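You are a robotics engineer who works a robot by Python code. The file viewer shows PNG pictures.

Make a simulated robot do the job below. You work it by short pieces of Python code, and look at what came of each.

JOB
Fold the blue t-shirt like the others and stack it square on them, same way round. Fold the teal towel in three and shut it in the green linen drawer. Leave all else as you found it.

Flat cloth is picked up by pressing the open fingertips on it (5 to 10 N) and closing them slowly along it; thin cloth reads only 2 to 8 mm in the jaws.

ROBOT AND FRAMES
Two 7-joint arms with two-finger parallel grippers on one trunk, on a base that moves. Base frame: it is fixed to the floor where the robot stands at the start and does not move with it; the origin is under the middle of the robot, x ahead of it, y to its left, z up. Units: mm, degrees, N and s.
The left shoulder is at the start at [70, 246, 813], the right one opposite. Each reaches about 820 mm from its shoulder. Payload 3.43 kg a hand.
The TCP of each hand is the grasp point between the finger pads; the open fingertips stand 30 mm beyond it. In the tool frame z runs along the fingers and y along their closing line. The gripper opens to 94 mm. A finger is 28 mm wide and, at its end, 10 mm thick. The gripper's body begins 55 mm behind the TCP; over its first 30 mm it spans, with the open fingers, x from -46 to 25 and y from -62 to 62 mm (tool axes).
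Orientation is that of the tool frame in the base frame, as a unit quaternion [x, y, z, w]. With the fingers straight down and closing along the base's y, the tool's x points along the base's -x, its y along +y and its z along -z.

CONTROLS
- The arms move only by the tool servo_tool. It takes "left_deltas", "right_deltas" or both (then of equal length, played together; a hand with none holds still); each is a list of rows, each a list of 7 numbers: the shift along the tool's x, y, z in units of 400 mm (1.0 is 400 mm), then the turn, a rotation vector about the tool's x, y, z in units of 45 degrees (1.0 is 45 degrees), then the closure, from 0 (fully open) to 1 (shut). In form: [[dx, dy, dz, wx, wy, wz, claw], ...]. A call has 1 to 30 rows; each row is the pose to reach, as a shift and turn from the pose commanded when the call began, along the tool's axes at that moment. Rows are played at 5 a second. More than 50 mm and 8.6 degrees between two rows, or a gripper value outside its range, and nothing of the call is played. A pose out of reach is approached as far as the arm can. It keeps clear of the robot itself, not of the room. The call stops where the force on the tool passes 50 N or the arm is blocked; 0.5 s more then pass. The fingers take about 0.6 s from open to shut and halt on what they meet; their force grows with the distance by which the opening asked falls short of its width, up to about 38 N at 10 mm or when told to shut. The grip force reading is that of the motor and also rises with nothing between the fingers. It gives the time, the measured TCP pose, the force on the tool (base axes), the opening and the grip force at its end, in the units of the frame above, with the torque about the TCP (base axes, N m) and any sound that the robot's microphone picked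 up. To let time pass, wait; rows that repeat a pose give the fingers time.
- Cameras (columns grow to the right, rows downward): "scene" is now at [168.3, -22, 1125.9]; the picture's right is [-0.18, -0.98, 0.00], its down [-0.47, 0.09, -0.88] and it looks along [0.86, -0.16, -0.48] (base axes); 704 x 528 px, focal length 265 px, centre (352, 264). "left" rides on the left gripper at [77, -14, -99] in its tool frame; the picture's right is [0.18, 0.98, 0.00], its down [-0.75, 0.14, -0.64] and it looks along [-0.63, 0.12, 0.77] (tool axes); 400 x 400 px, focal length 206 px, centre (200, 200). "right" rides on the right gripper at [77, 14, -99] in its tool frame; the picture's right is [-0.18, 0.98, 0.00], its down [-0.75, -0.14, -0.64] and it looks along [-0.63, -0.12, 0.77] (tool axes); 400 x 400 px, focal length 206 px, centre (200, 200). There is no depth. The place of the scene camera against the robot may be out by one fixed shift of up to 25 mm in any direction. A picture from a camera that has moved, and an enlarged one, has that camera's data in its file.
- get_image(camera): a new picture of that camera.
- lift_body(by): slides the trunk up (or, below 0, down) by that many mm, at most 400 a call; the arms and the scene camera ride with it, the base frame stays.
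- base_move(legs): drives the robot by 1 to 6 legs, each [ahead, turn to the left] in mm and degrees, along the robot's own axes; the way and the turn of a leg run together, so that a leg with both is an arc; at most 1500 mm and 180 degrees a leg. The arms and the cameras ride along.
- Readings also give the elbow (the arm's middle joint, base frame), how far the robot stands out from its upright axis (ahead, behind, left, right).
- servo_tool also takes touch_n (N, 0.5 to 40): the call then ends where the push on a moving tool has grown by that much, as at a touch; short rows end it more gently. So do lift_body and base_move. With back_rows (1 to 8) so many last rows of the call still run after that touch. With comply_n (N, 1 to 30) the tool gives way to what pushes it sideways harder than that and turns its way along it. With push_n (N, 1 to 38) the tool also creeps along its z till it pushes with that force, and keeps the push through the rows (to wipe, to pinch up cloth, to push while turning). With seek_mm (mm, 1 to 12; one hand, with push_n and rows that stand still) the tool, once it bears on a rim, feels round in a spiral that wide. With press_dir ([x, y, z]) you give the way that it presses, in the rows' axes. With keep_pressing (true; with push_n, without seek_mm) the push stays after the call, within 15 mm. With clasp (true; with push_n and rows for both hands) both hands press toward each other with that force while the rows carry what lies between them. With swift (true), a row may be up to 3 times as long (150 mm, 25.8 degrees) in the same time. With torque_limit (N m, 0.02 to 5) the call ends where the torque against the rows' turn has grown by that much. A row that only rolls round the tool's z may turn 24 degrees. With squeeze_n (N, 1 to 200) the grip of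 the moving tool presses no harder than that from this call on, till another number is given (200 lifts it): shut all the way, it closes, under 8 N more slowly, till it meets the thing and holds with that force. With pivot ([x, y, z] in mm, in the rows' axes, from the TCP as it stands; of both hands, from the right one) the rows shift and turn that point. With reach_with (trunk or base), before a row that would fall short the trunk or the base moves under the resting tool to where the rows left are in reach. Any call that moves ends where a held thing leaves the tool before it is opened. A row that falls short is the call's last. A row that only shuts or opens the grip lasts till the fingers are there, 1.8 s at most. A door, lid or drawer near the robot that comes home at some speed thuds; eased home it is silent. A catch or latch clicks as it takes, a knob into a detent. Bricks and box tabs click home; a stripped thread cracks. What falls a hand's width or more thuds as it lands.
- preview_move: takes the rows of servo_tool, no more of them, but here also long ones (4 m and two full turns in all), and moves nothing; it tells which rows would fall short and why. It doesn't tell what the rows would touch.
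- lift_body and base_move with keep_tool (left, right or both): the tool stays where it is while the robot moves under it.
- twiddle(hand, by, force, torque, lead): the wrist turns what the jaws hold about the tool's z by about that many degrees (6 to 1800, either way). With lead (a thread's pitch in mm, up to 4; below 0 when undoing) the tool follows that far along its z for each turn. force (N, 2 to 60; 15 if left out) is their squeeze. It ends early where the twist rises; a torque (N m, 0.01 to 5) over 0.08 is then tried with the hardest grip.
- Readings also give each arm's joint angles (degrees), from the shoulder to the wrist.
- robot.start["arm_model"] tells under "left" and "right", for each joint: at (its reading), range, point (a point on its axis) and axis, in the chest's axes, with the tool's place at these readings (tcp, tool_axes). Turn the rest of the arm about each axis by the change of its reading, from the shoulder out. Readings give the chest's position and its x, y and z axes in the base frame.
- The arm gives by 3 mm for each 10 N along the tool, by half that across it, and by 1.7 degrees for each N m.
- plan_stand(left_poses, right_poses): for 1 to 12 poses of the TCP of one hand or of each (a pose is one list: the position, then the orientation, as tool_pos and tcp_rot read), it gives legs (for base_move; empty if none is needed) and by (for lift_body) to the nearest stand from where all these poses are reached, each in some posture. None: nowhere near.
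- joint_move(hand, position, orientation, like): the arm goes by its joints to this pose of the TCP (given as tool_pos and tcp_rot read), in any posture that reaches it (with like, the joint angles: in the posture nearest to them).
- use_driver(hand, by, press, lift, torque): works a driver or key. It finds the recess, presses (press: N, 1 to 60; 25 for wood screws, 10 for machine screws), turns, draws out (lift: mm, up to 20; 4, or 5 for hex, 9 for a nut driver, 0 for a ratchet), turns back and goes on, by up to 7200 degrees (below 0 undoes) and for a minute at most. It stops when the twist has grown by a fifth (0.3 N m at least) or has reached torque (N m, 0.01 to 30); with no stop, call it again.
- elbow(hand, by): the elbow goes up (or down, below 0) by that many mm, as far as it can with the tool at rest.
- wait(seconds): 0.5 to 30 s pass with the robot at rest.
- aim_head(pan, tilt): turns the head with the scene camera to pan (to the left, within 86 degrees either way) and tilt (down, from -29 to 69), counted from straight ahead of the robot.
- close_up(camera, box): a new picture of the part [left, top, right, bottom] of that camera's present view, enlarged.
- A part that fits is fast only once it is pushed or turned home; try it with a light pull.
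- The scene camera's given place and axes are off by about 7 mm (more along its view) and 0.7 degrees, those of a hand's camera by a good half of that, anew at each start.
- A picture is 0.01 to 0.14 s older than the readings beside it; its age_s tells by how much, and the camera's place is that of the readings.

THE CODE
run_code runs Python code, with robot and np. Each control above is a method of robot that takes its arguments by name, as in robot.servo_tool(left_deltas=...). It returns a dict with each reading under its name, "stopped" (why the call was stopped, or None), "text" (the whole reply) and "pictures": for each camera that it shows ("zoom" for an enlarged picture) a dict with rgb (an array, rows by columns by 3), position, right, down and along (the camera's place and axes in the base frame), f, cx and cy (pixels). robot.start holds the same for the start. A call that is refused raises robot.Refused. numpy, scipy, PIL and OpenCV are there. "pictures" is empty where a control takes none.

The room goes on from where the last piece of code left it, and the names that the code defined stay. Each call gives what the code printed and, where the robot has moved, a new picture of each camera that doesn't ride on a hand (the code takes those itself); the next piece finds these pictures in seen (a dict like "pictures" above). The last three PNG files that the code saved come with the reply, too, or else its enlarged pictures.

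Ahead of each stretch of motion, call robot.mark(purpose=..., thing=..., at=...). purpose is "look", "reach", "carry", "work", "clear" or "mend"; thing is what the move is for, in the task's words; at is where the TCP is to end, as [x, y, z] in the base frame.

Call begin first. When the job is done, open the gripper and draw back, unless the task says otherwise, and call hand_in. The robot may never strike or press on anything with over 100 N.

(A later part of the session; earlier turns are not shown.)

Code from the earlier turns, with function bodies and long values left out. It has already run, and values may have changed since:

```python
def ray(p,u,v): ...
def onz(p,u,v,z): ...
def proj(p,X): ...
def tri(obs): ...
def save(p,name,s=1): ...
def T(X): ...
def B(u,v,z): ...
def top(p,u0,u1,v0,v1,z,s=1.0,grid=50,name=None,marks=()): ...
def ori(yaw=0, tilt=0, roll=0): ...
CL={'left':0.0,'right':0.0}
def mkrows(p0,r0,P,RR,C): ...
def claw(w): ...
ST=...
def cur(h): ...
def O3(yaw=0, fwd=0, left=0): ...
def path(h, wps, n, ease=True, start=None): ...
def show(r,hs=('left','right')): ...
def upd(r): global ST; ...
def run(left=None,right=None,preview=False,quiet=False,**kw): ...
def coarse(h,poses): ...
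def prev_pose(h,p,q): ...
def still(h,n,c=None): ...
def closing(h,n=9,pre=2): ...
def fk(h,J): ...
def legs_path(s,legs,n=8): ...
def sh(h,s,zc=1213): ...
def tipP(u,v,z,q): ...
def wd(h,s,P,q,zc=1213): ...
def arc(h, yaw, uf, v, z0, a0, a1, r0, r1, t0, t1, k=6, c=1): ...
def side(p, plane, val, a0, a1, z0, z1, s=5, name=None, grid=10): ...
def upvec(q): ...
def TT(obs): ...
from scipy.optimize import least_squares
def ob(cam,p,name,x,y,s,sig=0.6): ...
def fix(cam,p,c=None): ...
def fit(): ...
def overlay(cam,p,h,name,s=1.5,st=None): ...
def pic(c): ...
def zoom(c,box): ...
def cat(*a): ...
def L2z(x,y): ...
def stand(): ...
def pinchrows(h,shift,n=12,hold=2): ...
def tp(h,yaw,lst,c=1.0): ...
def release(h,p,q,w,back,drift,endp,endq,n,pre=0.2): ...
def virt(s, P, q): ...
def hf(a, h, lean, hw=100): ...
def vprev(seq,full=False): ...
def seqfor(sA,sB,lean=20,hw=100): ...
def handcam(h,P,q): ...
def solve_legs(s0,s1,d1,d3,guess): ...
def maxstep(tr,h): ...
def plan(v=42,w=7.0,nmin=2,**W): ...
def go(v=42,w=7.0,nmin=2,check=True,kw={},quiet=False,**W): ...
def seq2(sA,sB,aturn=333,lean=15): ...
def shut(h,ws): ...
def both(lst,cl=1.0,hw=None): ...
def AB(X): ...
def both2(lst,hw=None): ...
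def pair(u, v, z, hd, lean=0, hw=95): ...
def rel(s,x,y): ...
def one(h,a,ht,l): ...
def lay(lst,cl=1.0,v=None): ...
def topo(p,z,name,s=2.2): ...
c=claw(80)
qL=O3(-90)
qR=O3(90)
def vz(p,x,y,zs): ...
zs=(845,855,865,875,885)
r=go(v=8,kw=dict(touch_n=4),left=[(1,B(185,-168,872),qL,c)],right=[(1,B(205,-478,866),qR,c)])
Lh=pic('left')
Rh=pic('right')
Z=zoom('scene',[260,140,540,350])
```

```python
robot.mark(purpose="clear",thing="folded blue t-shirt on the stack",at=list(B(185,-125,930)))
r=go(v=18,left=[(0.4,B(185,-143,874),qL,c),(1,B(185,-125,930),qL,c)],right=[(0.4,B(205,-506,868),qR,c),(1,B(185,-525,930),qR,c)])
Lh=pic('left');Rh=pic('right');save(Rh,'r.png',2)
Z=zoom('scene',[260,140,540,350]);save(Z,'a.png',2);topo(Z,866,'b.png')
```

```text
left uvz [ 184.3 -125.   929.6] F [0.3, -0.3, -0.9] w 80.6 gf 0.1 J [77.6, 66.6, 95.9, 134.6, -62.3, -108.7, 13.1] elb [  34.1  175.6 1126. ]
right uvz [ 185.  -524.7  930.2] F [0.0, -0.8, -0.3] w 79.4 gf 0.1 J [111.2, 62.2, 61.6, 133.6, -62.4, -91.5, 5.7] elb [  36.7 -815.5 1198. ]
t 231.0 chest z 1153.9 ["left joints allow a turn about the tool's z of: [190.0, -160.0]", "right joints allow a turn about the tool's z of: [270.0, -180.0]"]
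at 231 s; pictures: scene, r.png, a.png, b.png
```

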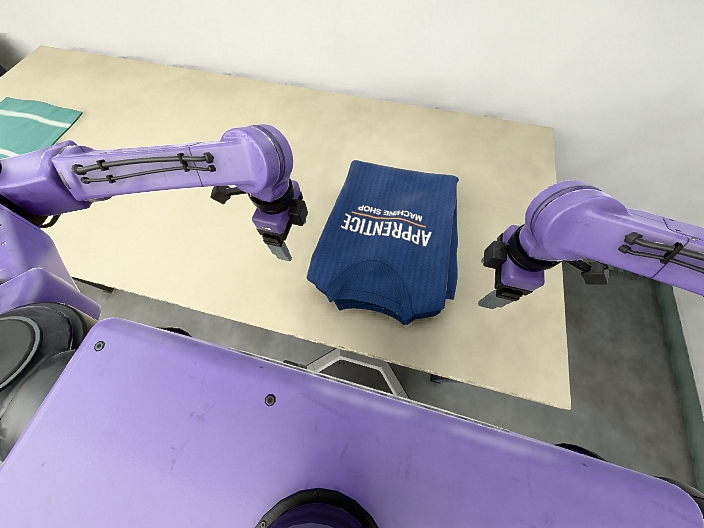

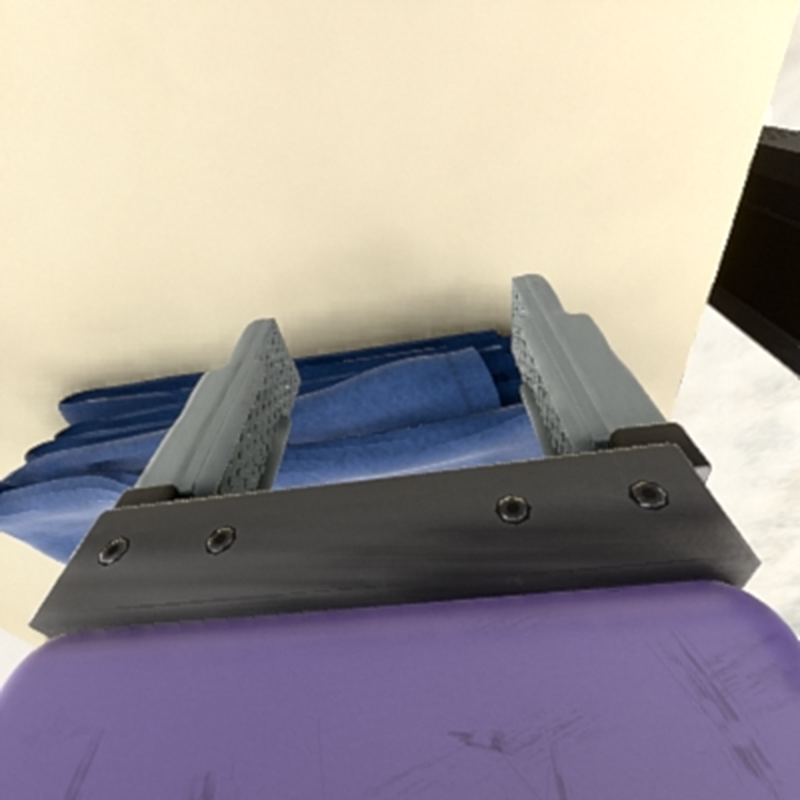

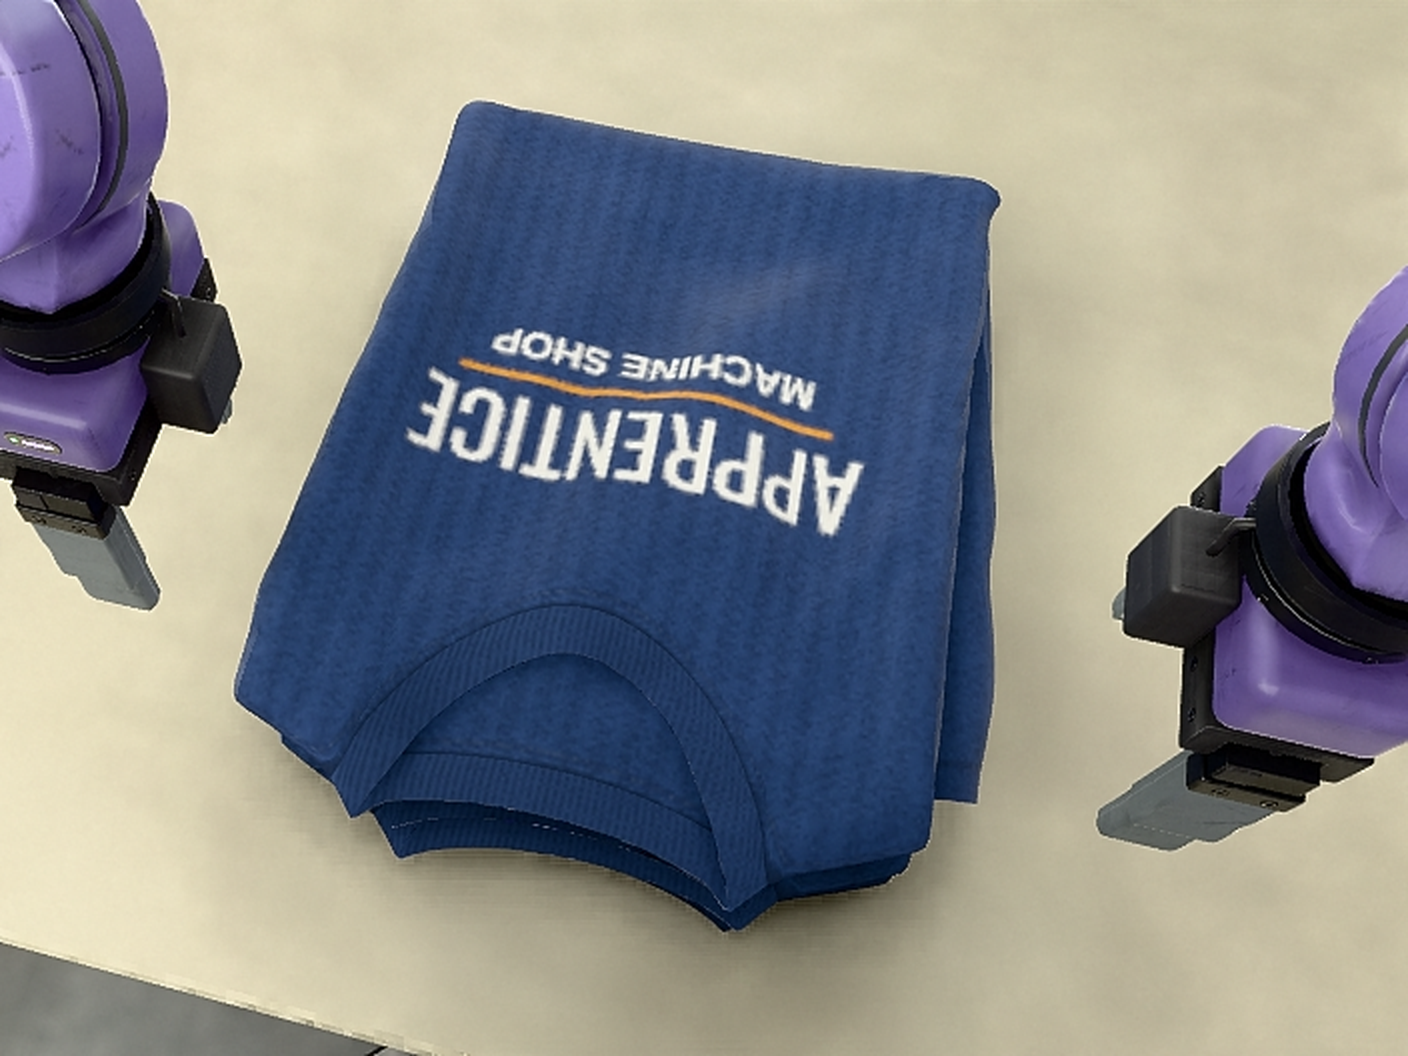

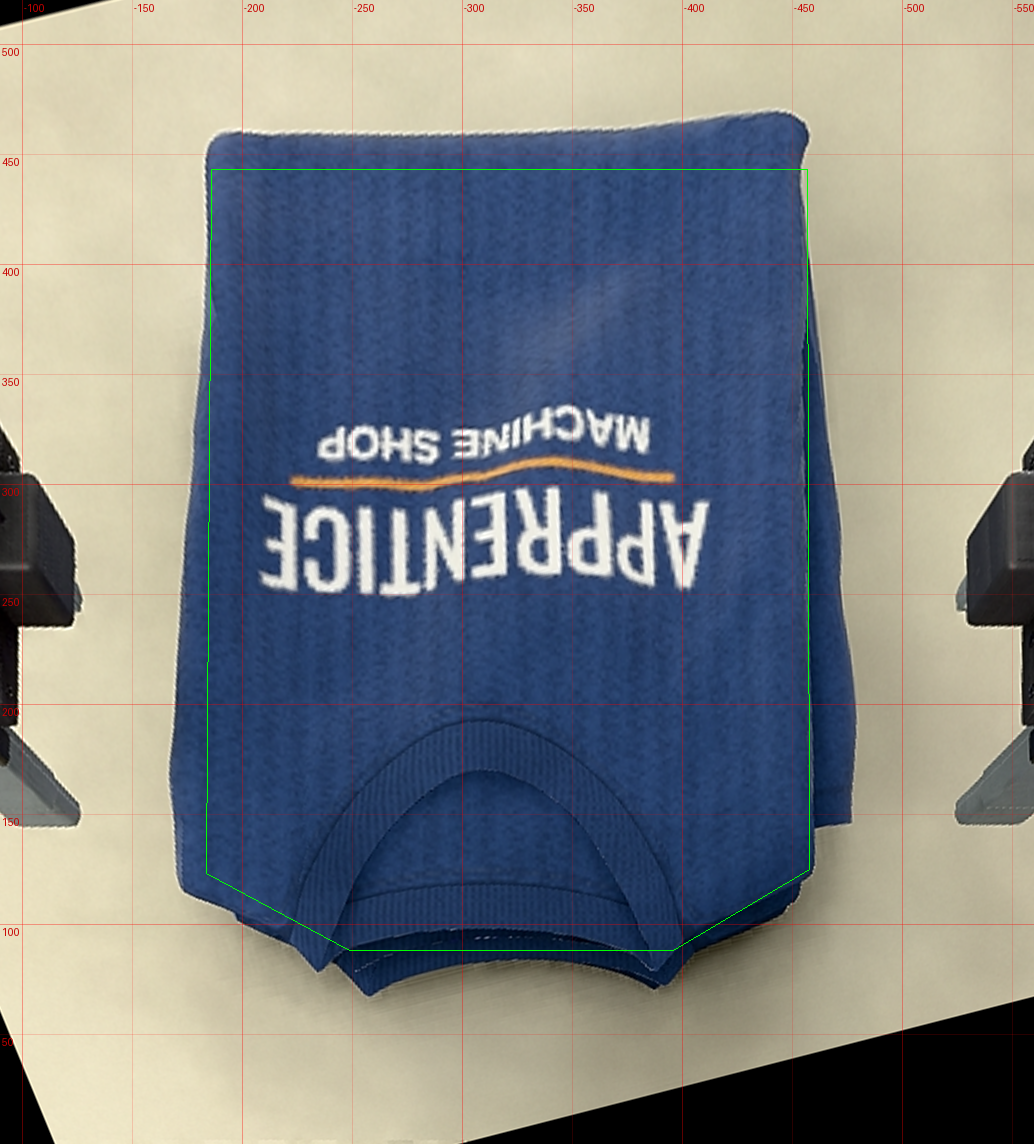

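```python
robot.mark(purpose="work",thing="pat the folded blue t-shirt square",at=list(B(200,-463,894)))
def Rf(vf,z): return (B(200,vf-14,z+30),qR,c)
def Lf(vf,z): return (B(180,vf+14,z+30),qL,c)
r=go(v=22,quiet=True,left=[(1,*Lf(-155,864))],right=[(0.6,*Rf(-496,850)),(1,*Rf(-488,832))])
assert r and not r['stopped']
r=go(v=6,kw=dict(touch_n=5),left=[(1,*Lf(-194,864))],right=[(0.25,*Rf(-474,838)),(0.55,*Rf(-469,857)),(0.7,*Rf(-464,864)),(1,*Rf(-448,864))])
Rh=pic('right');save(Rh,'r.png',2)
Z=zoom('scene',[260,140,540,350]);save(Z,'a.png',2)
```

```text
left uvz [ 180.2 -179.5  894.5] F [0.4, -0.1, 0.2] w 80.6 gf 0.0 J [72.7, 54.6, 93.8, 131.2, -69.6, -107.9, 21.3] elb [  77.9  139.7 1099. ]
right uvz [ 199.8 -462.6  894.7] F [-0.6, -0.8, -0.2] w 79.4 gf 0.2 J [104.8, 46.4, 62.5, 126.2, -67.3, -83.6, 11.2] elb [  99.4 -763.5 1197. ]
t 235.6 chest z 1154.0 ["left joints allow a turn about the tool's z of: [200.0, -150.0]", "right joints allow a turn about the tool's z of: [250.0, -190.0]"]
at 236 s; pictures: scene, r.png, a.png
```

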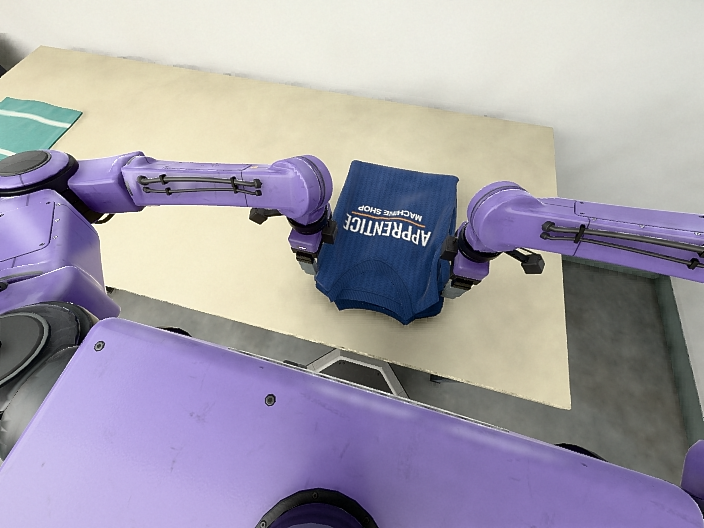

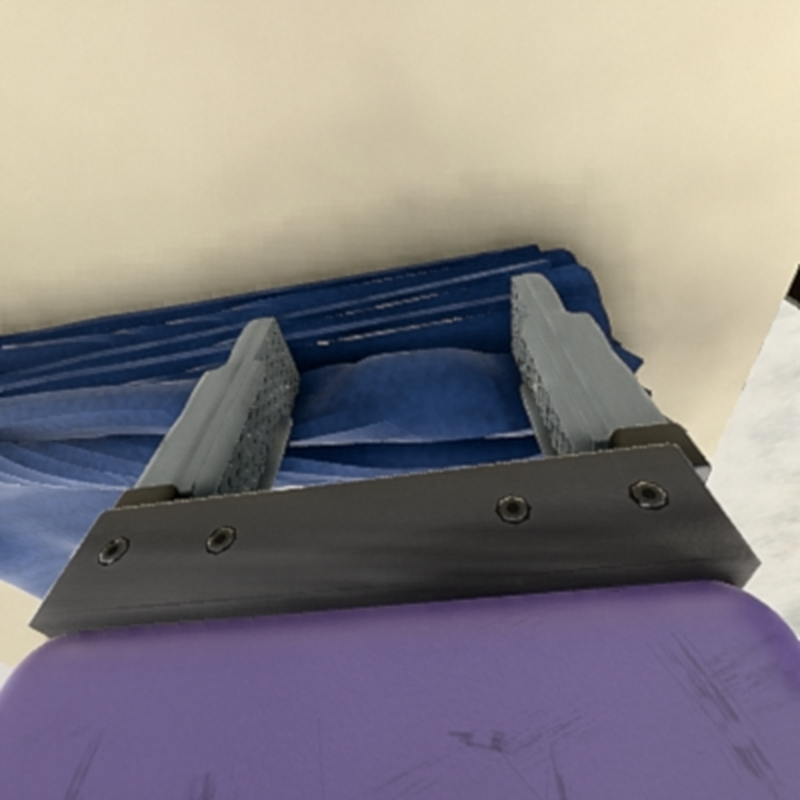

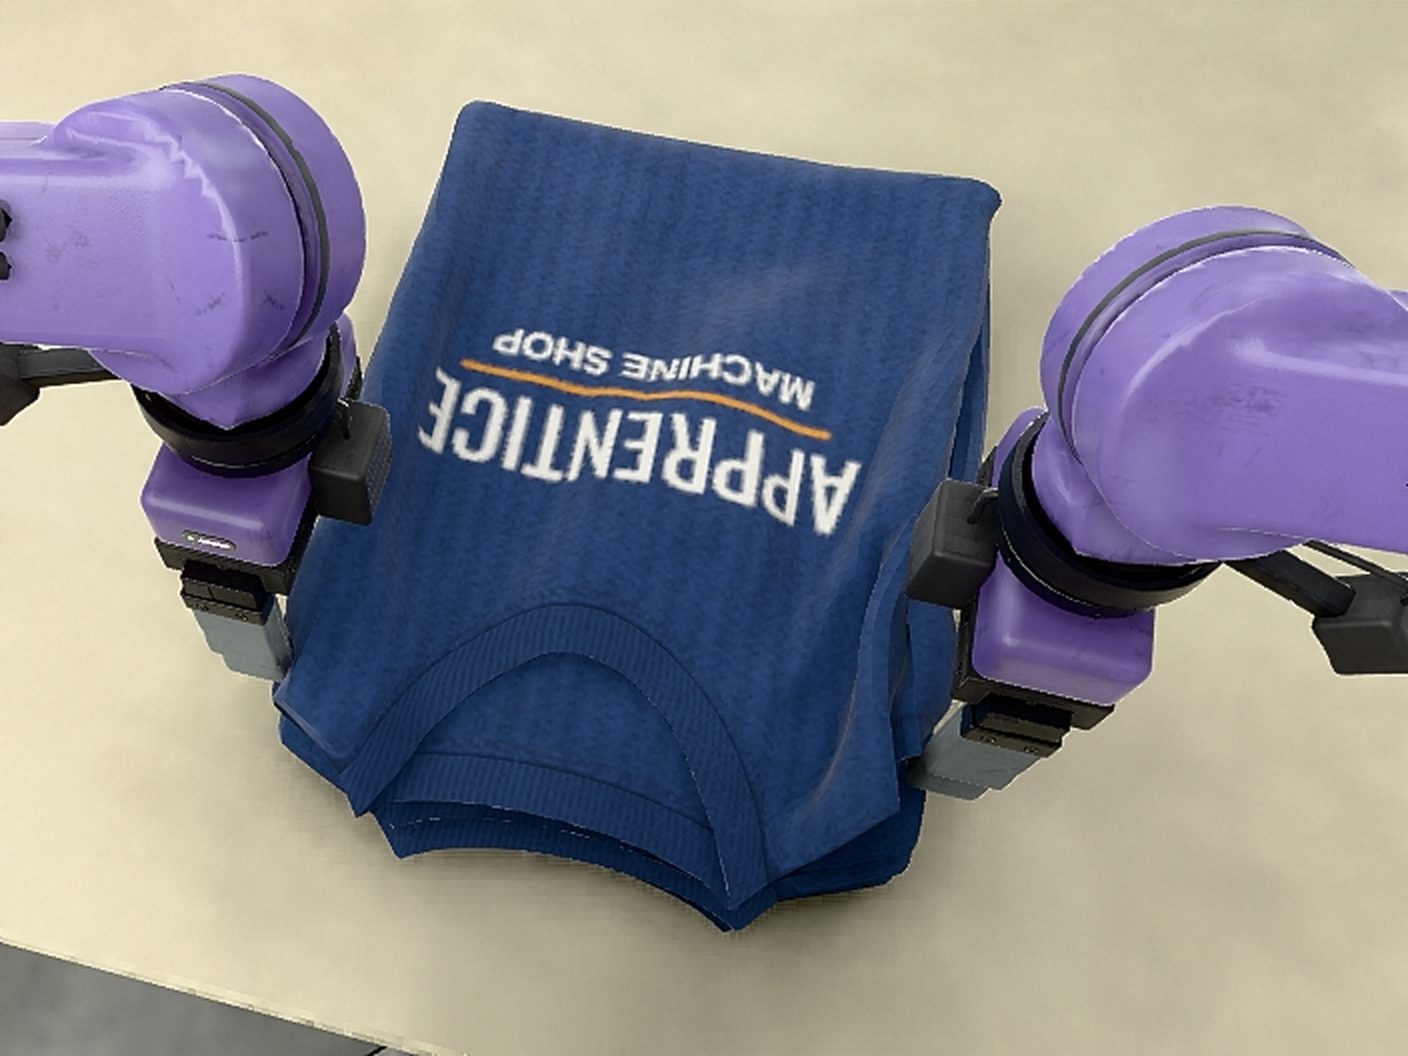

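```python
import inspect
print(stand()); print(cur('left')); print(cur('right')); print(CL)
print(ST.keys())
```

```text
[-180.4 -322.4   -0.6]
(array([ 608.2, -348.8,  894.5]), Rotation.from_matrix(array([[ 0.3,  1. , -0. ],
                            [ 1. , -0.3,  0. ],
                            [-0. , -0. , -1. ]])))
(array([ 553.9, -627.3,  894.7]), Rotation.from_matrix(array([[-0.3, -1. , -0. ],
                            [-1. ,  0.3,  0. ],
                            [-0. ,  0. , -1. ]])))
{'left': np.float64(0.14893617021276595), 'right': np.float64(0.14893617021276595)}
dict_keys(['stopped', 'text', 't', 'left_tool_pos', 'left_tcp_rot', 'left_force', 'left_wrist_torque', 'left_gripper_width', 'left_grip_force', 'left_joint angles', 'left_elbow', 'right_tool_pos', 'right_tcp_rot', 'right_force', 'right_wrist_torque', 'right_gripper_width', 'right_grip_force', 'right_joint angles', 'right_elbow', "left joints allow a turn about the tool's z of", "right joints allow a turn about the tool's z of", 'trunk travel left (down, up)', 'robot x, y, heading', 'stands out', 'chest position', 'chest axes', 'head pan, tilt', 'pictures'])
at 236 s; pictures: none, as the robot has not moved
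```

```python
qL=O3(-90);qR=O3(90)
robot.mark(purpose='clear',thing='blue t-shirt',at=[float(x) for x in B(150,-120,960)])
r=go(left=[(0.35,B(180,-150,900),qL,CL['left']),(1,B(150,-120,965),qL,CL['left'])],
     right=[(0.35,B(200,-493,901),qR,CL['right']),(1,B(150,-525,965),qR,CL['right'])],v=30)
assert r and not r['stopped']
p=zoom('scene',[260,140,540,350]);save(p,'a.png',1)
topo(p,868,'b.png')
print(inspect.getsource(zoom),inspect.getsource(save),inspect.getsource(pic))
```

```text
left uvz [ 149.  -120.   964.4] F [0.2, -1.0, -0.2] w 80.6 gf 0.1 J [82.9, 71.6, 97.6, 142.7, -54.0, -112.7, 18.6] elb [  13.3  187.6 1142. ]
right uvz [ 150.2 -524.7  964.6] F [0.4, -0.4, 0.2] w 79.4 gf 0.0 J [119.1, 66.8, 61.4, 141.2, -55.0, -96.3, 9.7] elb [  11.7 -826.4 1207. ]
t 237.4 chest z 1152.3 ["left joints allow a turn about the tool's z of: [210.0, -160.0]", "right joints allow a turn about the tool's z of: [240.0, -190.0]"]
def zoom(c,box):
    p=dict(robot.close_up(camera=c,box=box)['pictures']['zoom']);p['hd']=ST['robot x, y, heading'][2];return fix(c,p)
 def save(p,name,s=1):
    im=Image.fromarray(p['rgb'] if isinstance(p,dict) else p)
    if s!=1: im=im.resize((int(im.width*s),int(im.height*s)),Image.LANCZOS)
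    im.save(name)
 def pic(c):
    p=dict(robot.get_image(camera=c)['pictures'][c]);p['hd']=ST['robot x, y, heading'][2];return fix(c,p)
at 237 s; pictures: scene, a.png, b.png
```

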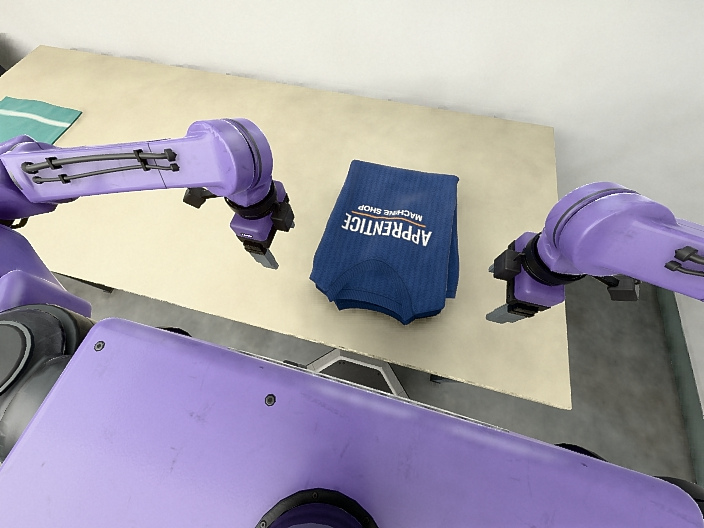

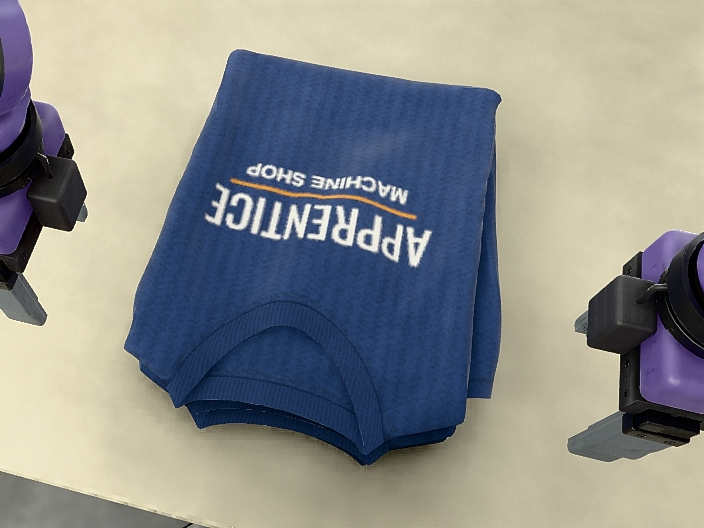

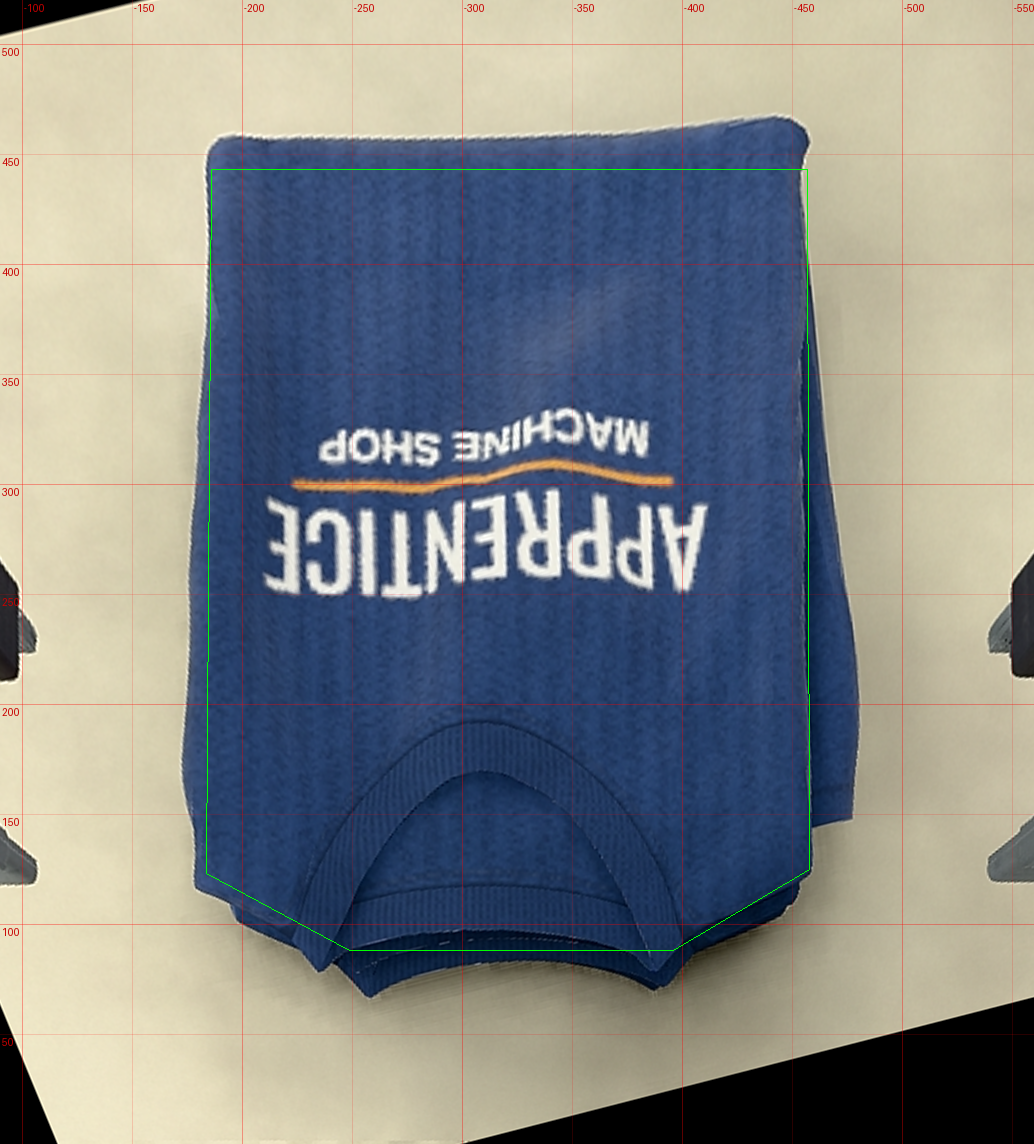

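```python
pl=pic('left');pr=pic('right');save(pl,'a.png',2.2);save(pr,'b.png',2.2)
print(T(pl['position']),T(pr['position']))
```

```text
[ 134.2  -42.2 1064.1] [ 134.2 -600.7 1063.5]
at 237 s; pictures: a.png, b.png
```

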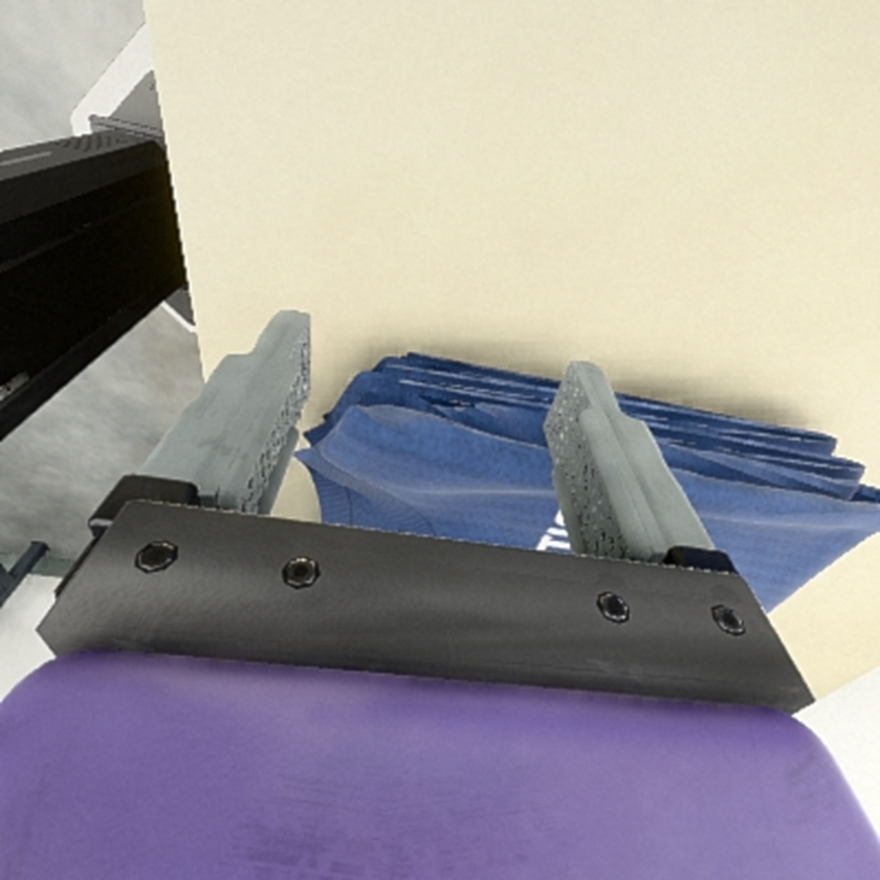

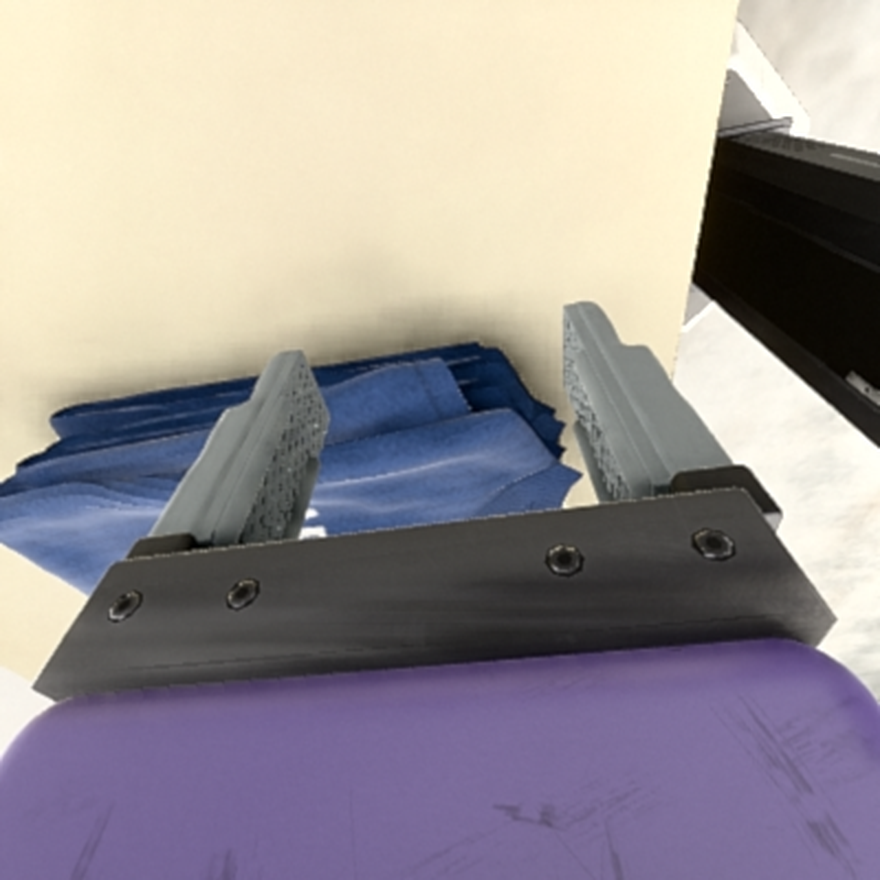

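```python
p=pic('scene')
print('wall right',T(onz(p,662,300,0)),T(onz(p,690,470,0)),'origin',T(np.zeros(3)),ST['stands out'],ST['trunk travel left (down, up)'])
robot.mark(purpose='look',thing='green linen drawer',at=[float(x) for x in cur('left')[0]])
upd(robot.aim_head(pan=86,tilt=35))
p=pic('scene');save(p,'a.png',1.6)
p0=dict(robot.start['pictures']['scene']);save(p0,'b.png',1.6)
```

```text
wall right [  740.3 -1810.2     0. ] [  -32.  -1775.1     0. ] origin [-497.6   -0.     0. ] [390.0, 270.0, 570.0, 570.0] [-734.0, 106.0]
at 239 s; pictures: scene, a.png, b.png
```

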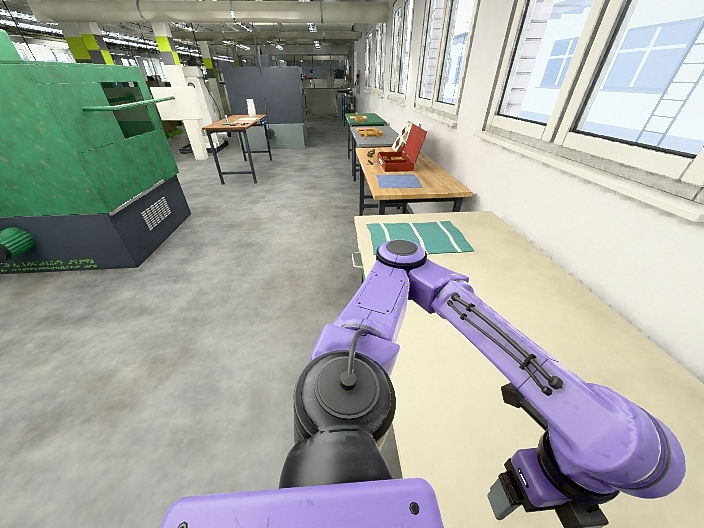

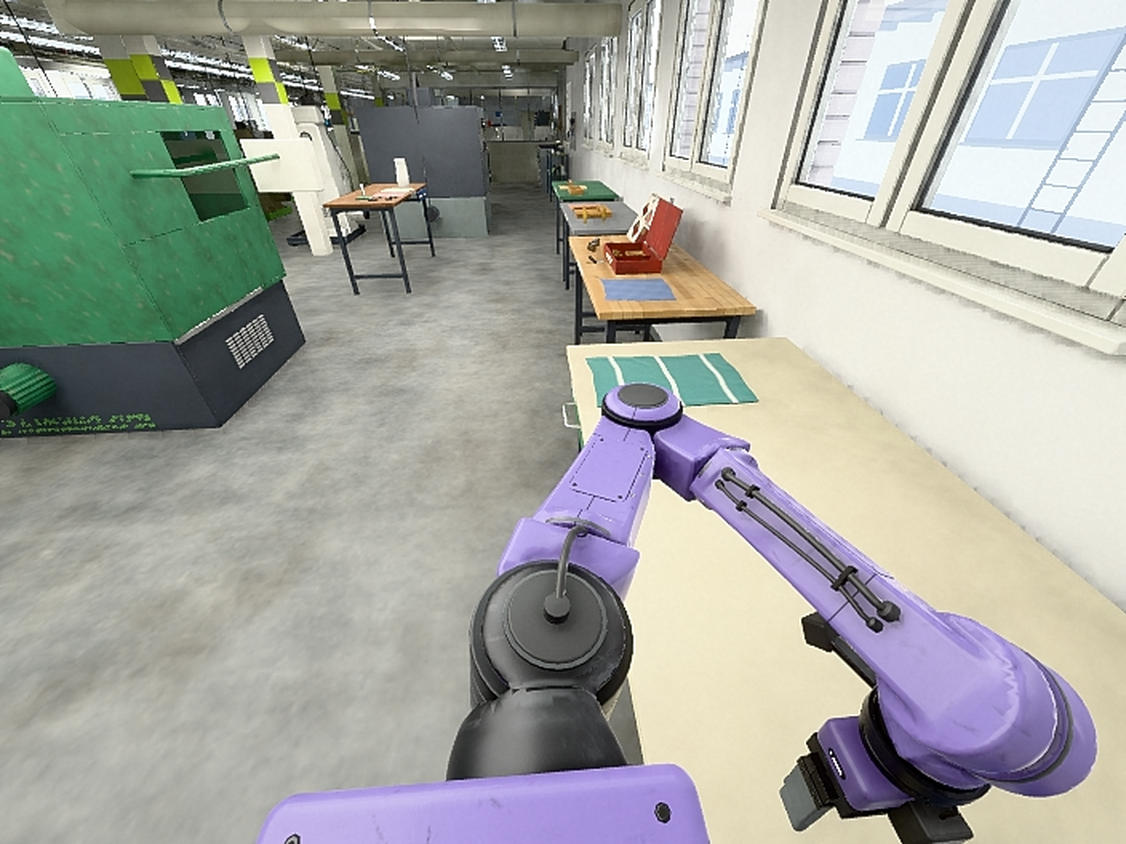

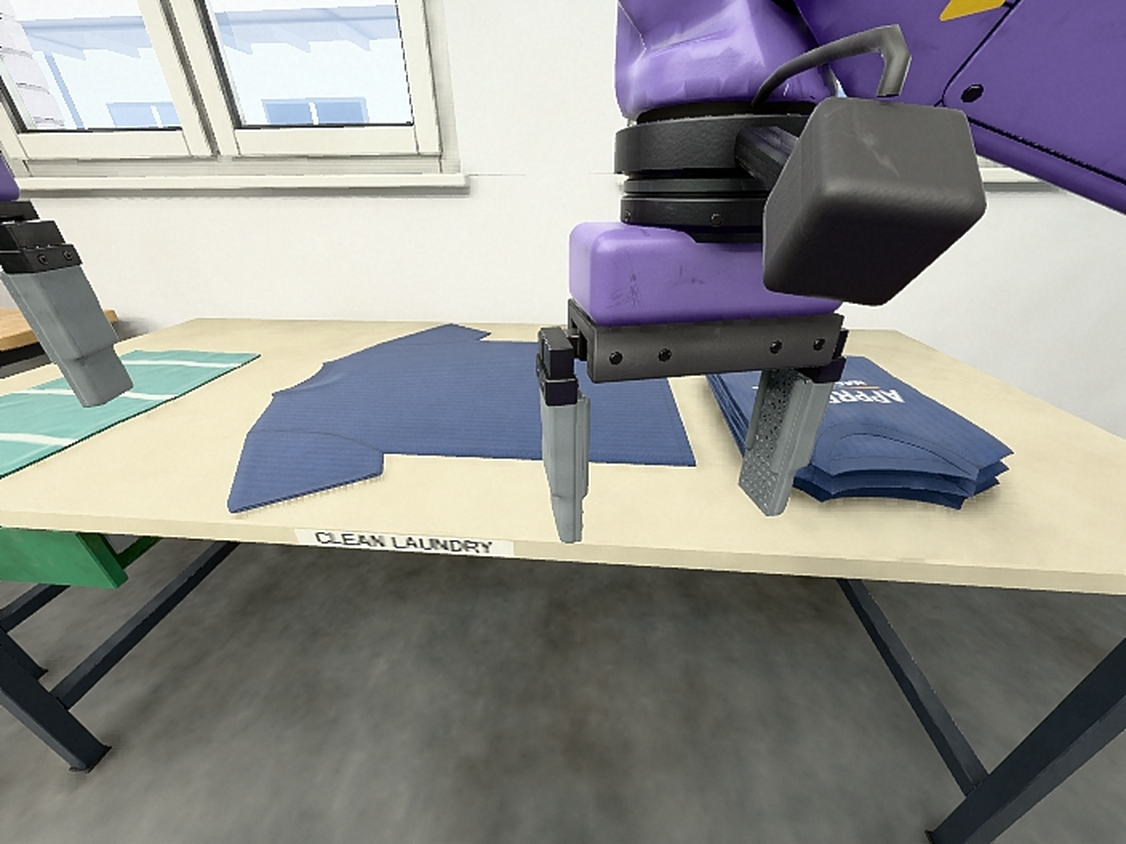

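```python
print('machine',T(onz(p,135,267,0)),T(onz(p,190,213,0)),T(onz(p,0,273,0)))
s0=stand()
def f(x): return legs_path(s0,[[-220,70],[160,x[0]],[x[1],0],[200,x[2]]],20)[-1]-np.array([-450,885,0])
x=least_squares(f,[30,1000,-100]).x
legs=[[-220.,70.],[160.,round(float(x[0]),1)],[round(float(x[1]),1),0.],[200.,round(float(x[2]),1)]];print(legs)
for s in legs_path(s0,legs,4):
    col=max(rel(s,a,b)[0] for a in(-55,-270) for b in(-122,122))
    print(s,'col u',round(col),'Lelb',np.round(rel(s,190,570)),'R hand',np.round(rel(s,330,-202)))
z=zoom('scene',[320,200,500,320]);save(z,'a.png')
```

```text
machine [-1988.9  1947.3    -0. ] [-1981.1  3151.5     0. ] [-3171.2  1955.9    -0. ]
[[-220.0, 70.0], [160.0, 32.7], [1054.3, 0.0], [200.0, -102.1]]
[-180.3 -322.5   -0.6] col u -234 Lelb [ 16. 245.] R hand [ 148. -528.]
[-234.8 -330.3   16.9] col u -252 Lelb [-218.  270.] R hand [ 140. -428.]
[-284.3 -354.    34.4] col u -261 Lelb [-449.  224.] R hand [ 102. -334.]
[-324.5 -391.7   51.9] col u -262 Lelb [-656.  110.] R hand [  38. -257.]
[-351.4 -439.6   69.4] col u -257 Lelb [-818.  -61.] R hand [ -46. -202.]
[-340.1 -401.2   77.6] col u -233 Lelb [-856.  -93.] R hand [ -72. -123.]
[-334.3 -361.7   85.7] col u -217 Lelb [-889. -130.] R hand [-108.  -48.]
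[-334.1 -321.7   93.9] col u -194 Lelb [-916. -171.] R hand [-155.   21.]
[-339.7 -282.   102.1] col u -164 Lelb [-937. -216.] R hand [-211.   83.]
[-394.9  -24.3  102.1] col u -219 Lelb [-992.   42.] R hand [-266.  341.]
[-450.   233.4  102.1] col u -274 Lelb [-1047.   300.] R hand [-322.  598.]
[-505.2  491.2  102.1] col u -329 Lelb [-1102.   558.] R hand [-377.  856.]
[-560.4  748.9  102.1] col u -385 Lelb [-1158.   815.] R hand [-432. 1114.]
[-559.8  798.9   76.6] col u -454 Lelb [-1070.  1116.] R hand [-287. 1073.]
[-537.7  843.7   51. ] col u -477 Lelb [-861. 1350.] R hand [-173.  973.]
[-498.5  874.7   25.5] col u -496 Lelb [-572. 1471.] R hand [-114.  835.]
[-449.7  885.7   -0. ] col u -505 Lelb [-260. 1456.] R hand [-120.  684.]
at 239 s; pictures: a.png
```

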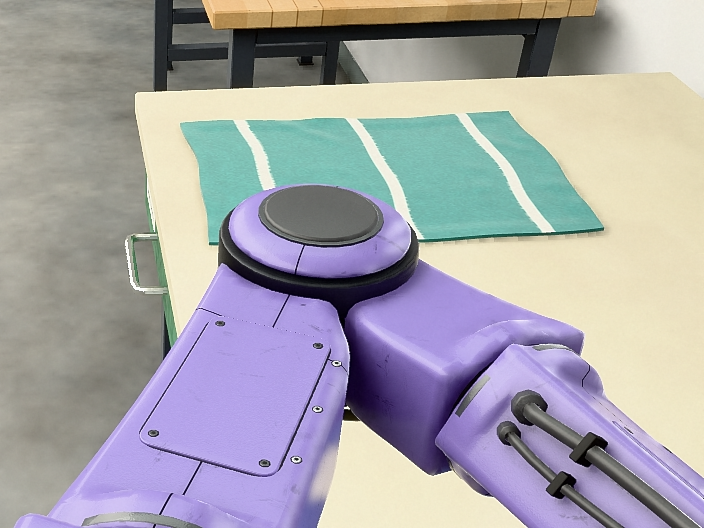

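```python
def f(x): return legs_path(s0,[[-220,70],[160,x[0]],[x[1],0],[200,x[2]]],20)[-1]-np.array([-450,860,0])
x=least_squares(f,[30,1000,-100]).x
legs=[[-220.,70.],[160.,round(float(x[0]),1)],[round(float(x[1]),1),0.],[200.,round(float(x[2]),1)]];print(legs)
robot.mark(purpose='reach',thing='teal towel',at=[float(a) for a in B(-120,1060,965)])
r=upd(robot.base_move(legs=legs));show(r);print(stand())
upd(robot.aim_head(pan=0,tilt=55))
p=pic('scene');save(p,'a.png',1.6)
```

```text
[[-220.0, 70.0], [160.0, 33.0], [1029.6, 0.0], [200.0, -102.3]]
left uvz [ -84.6 1057.   964.8] F [0.1, -1.0, 0.0] w 80.6 gf 0.1 J [83.2, 71.5, 97.3, 142.4, -53.8, -112.7, 18.6] elb [-209.9 1368.1 1142. ]
right uvz [-96.8 652.5 964.8] F [0.2, -0.8, 0.0] w 79.4 gf 0.1 J [119.3, 66.8, 61.2, 141.1, -54.8, -96.3, 9.6] elb [-245.   355.5 1207. ]
t 253.7 chest z 1152.4 ['cut short: leg 4']
[-420.6  865.1   -2.4]
at 256 s; pictures: scene, a.png
```

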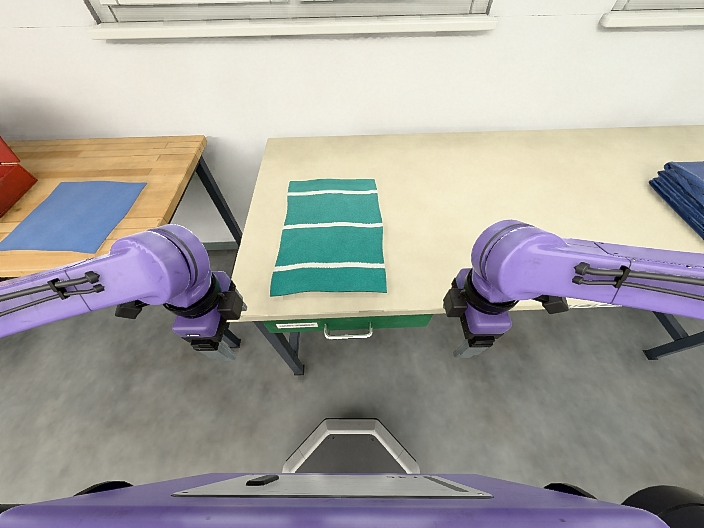

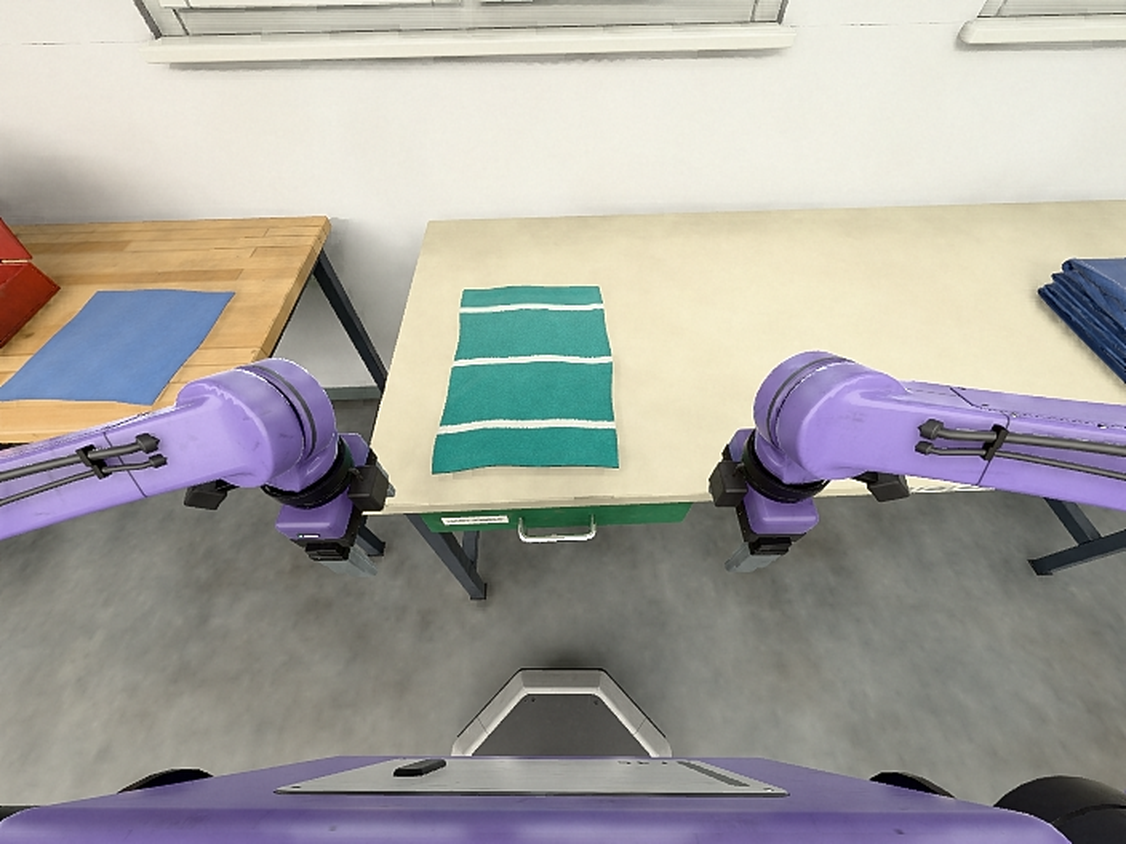

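```python
print(r['text'][-700:]);print(r['stopped'])
pA=zoom('scene',[220,165,450,337]);pB=zoom('scene',[250,270,450,370])
save(pB,'a.png',1.5)
top(pA,-80,560,560,1180,803,1.7,name='b.png')
side(pB,'u',0,-0+600,1100,660,830,s=2.6,name='c.png',grid=20)
```

```text
eft_joint angles: [83.2, 71.5, 97.3, 142.4, -53.8, -112.7, 18.6]
left_elbow: [632.0, 1247.0, 1142.0]
right_tool_pos: [556.0, 526.5, 964.8]
right_tcp_rot: [-0.595, 0.803, 0.002, 0.001]
right_force: [0.2, -0.8, 0.0]
right_wrist_torque: [0.1, 0.03, 0.01]
right_gripper_width: 79.4
right_grip_force: 0.1
right_joint angles: [119.3, 66.8, 61.2, 141.1, -54.8, -96.3, 9.6]
right_elbow: [336.0, 278.0, 1207.0]
trunk travel left (down, up): [-732.0, 108.0]
robot x, y, heading: [299.3, 817.1, -17.1]
stands out: [390.0, 270.0, 570.0, 570.0]
chest position: [298.3, 815.7, 1152.4]
chest axes: [[0.9542, -0.2991, 0.0], [0.2991, 0.9542, 0.0001], [0.0, -0.0001, 1.0]]
head pan, tilt: [85.9, 35.0]
cut short: leg 4
None
at 256 s; pictures: a.png, b.png, c.png
```

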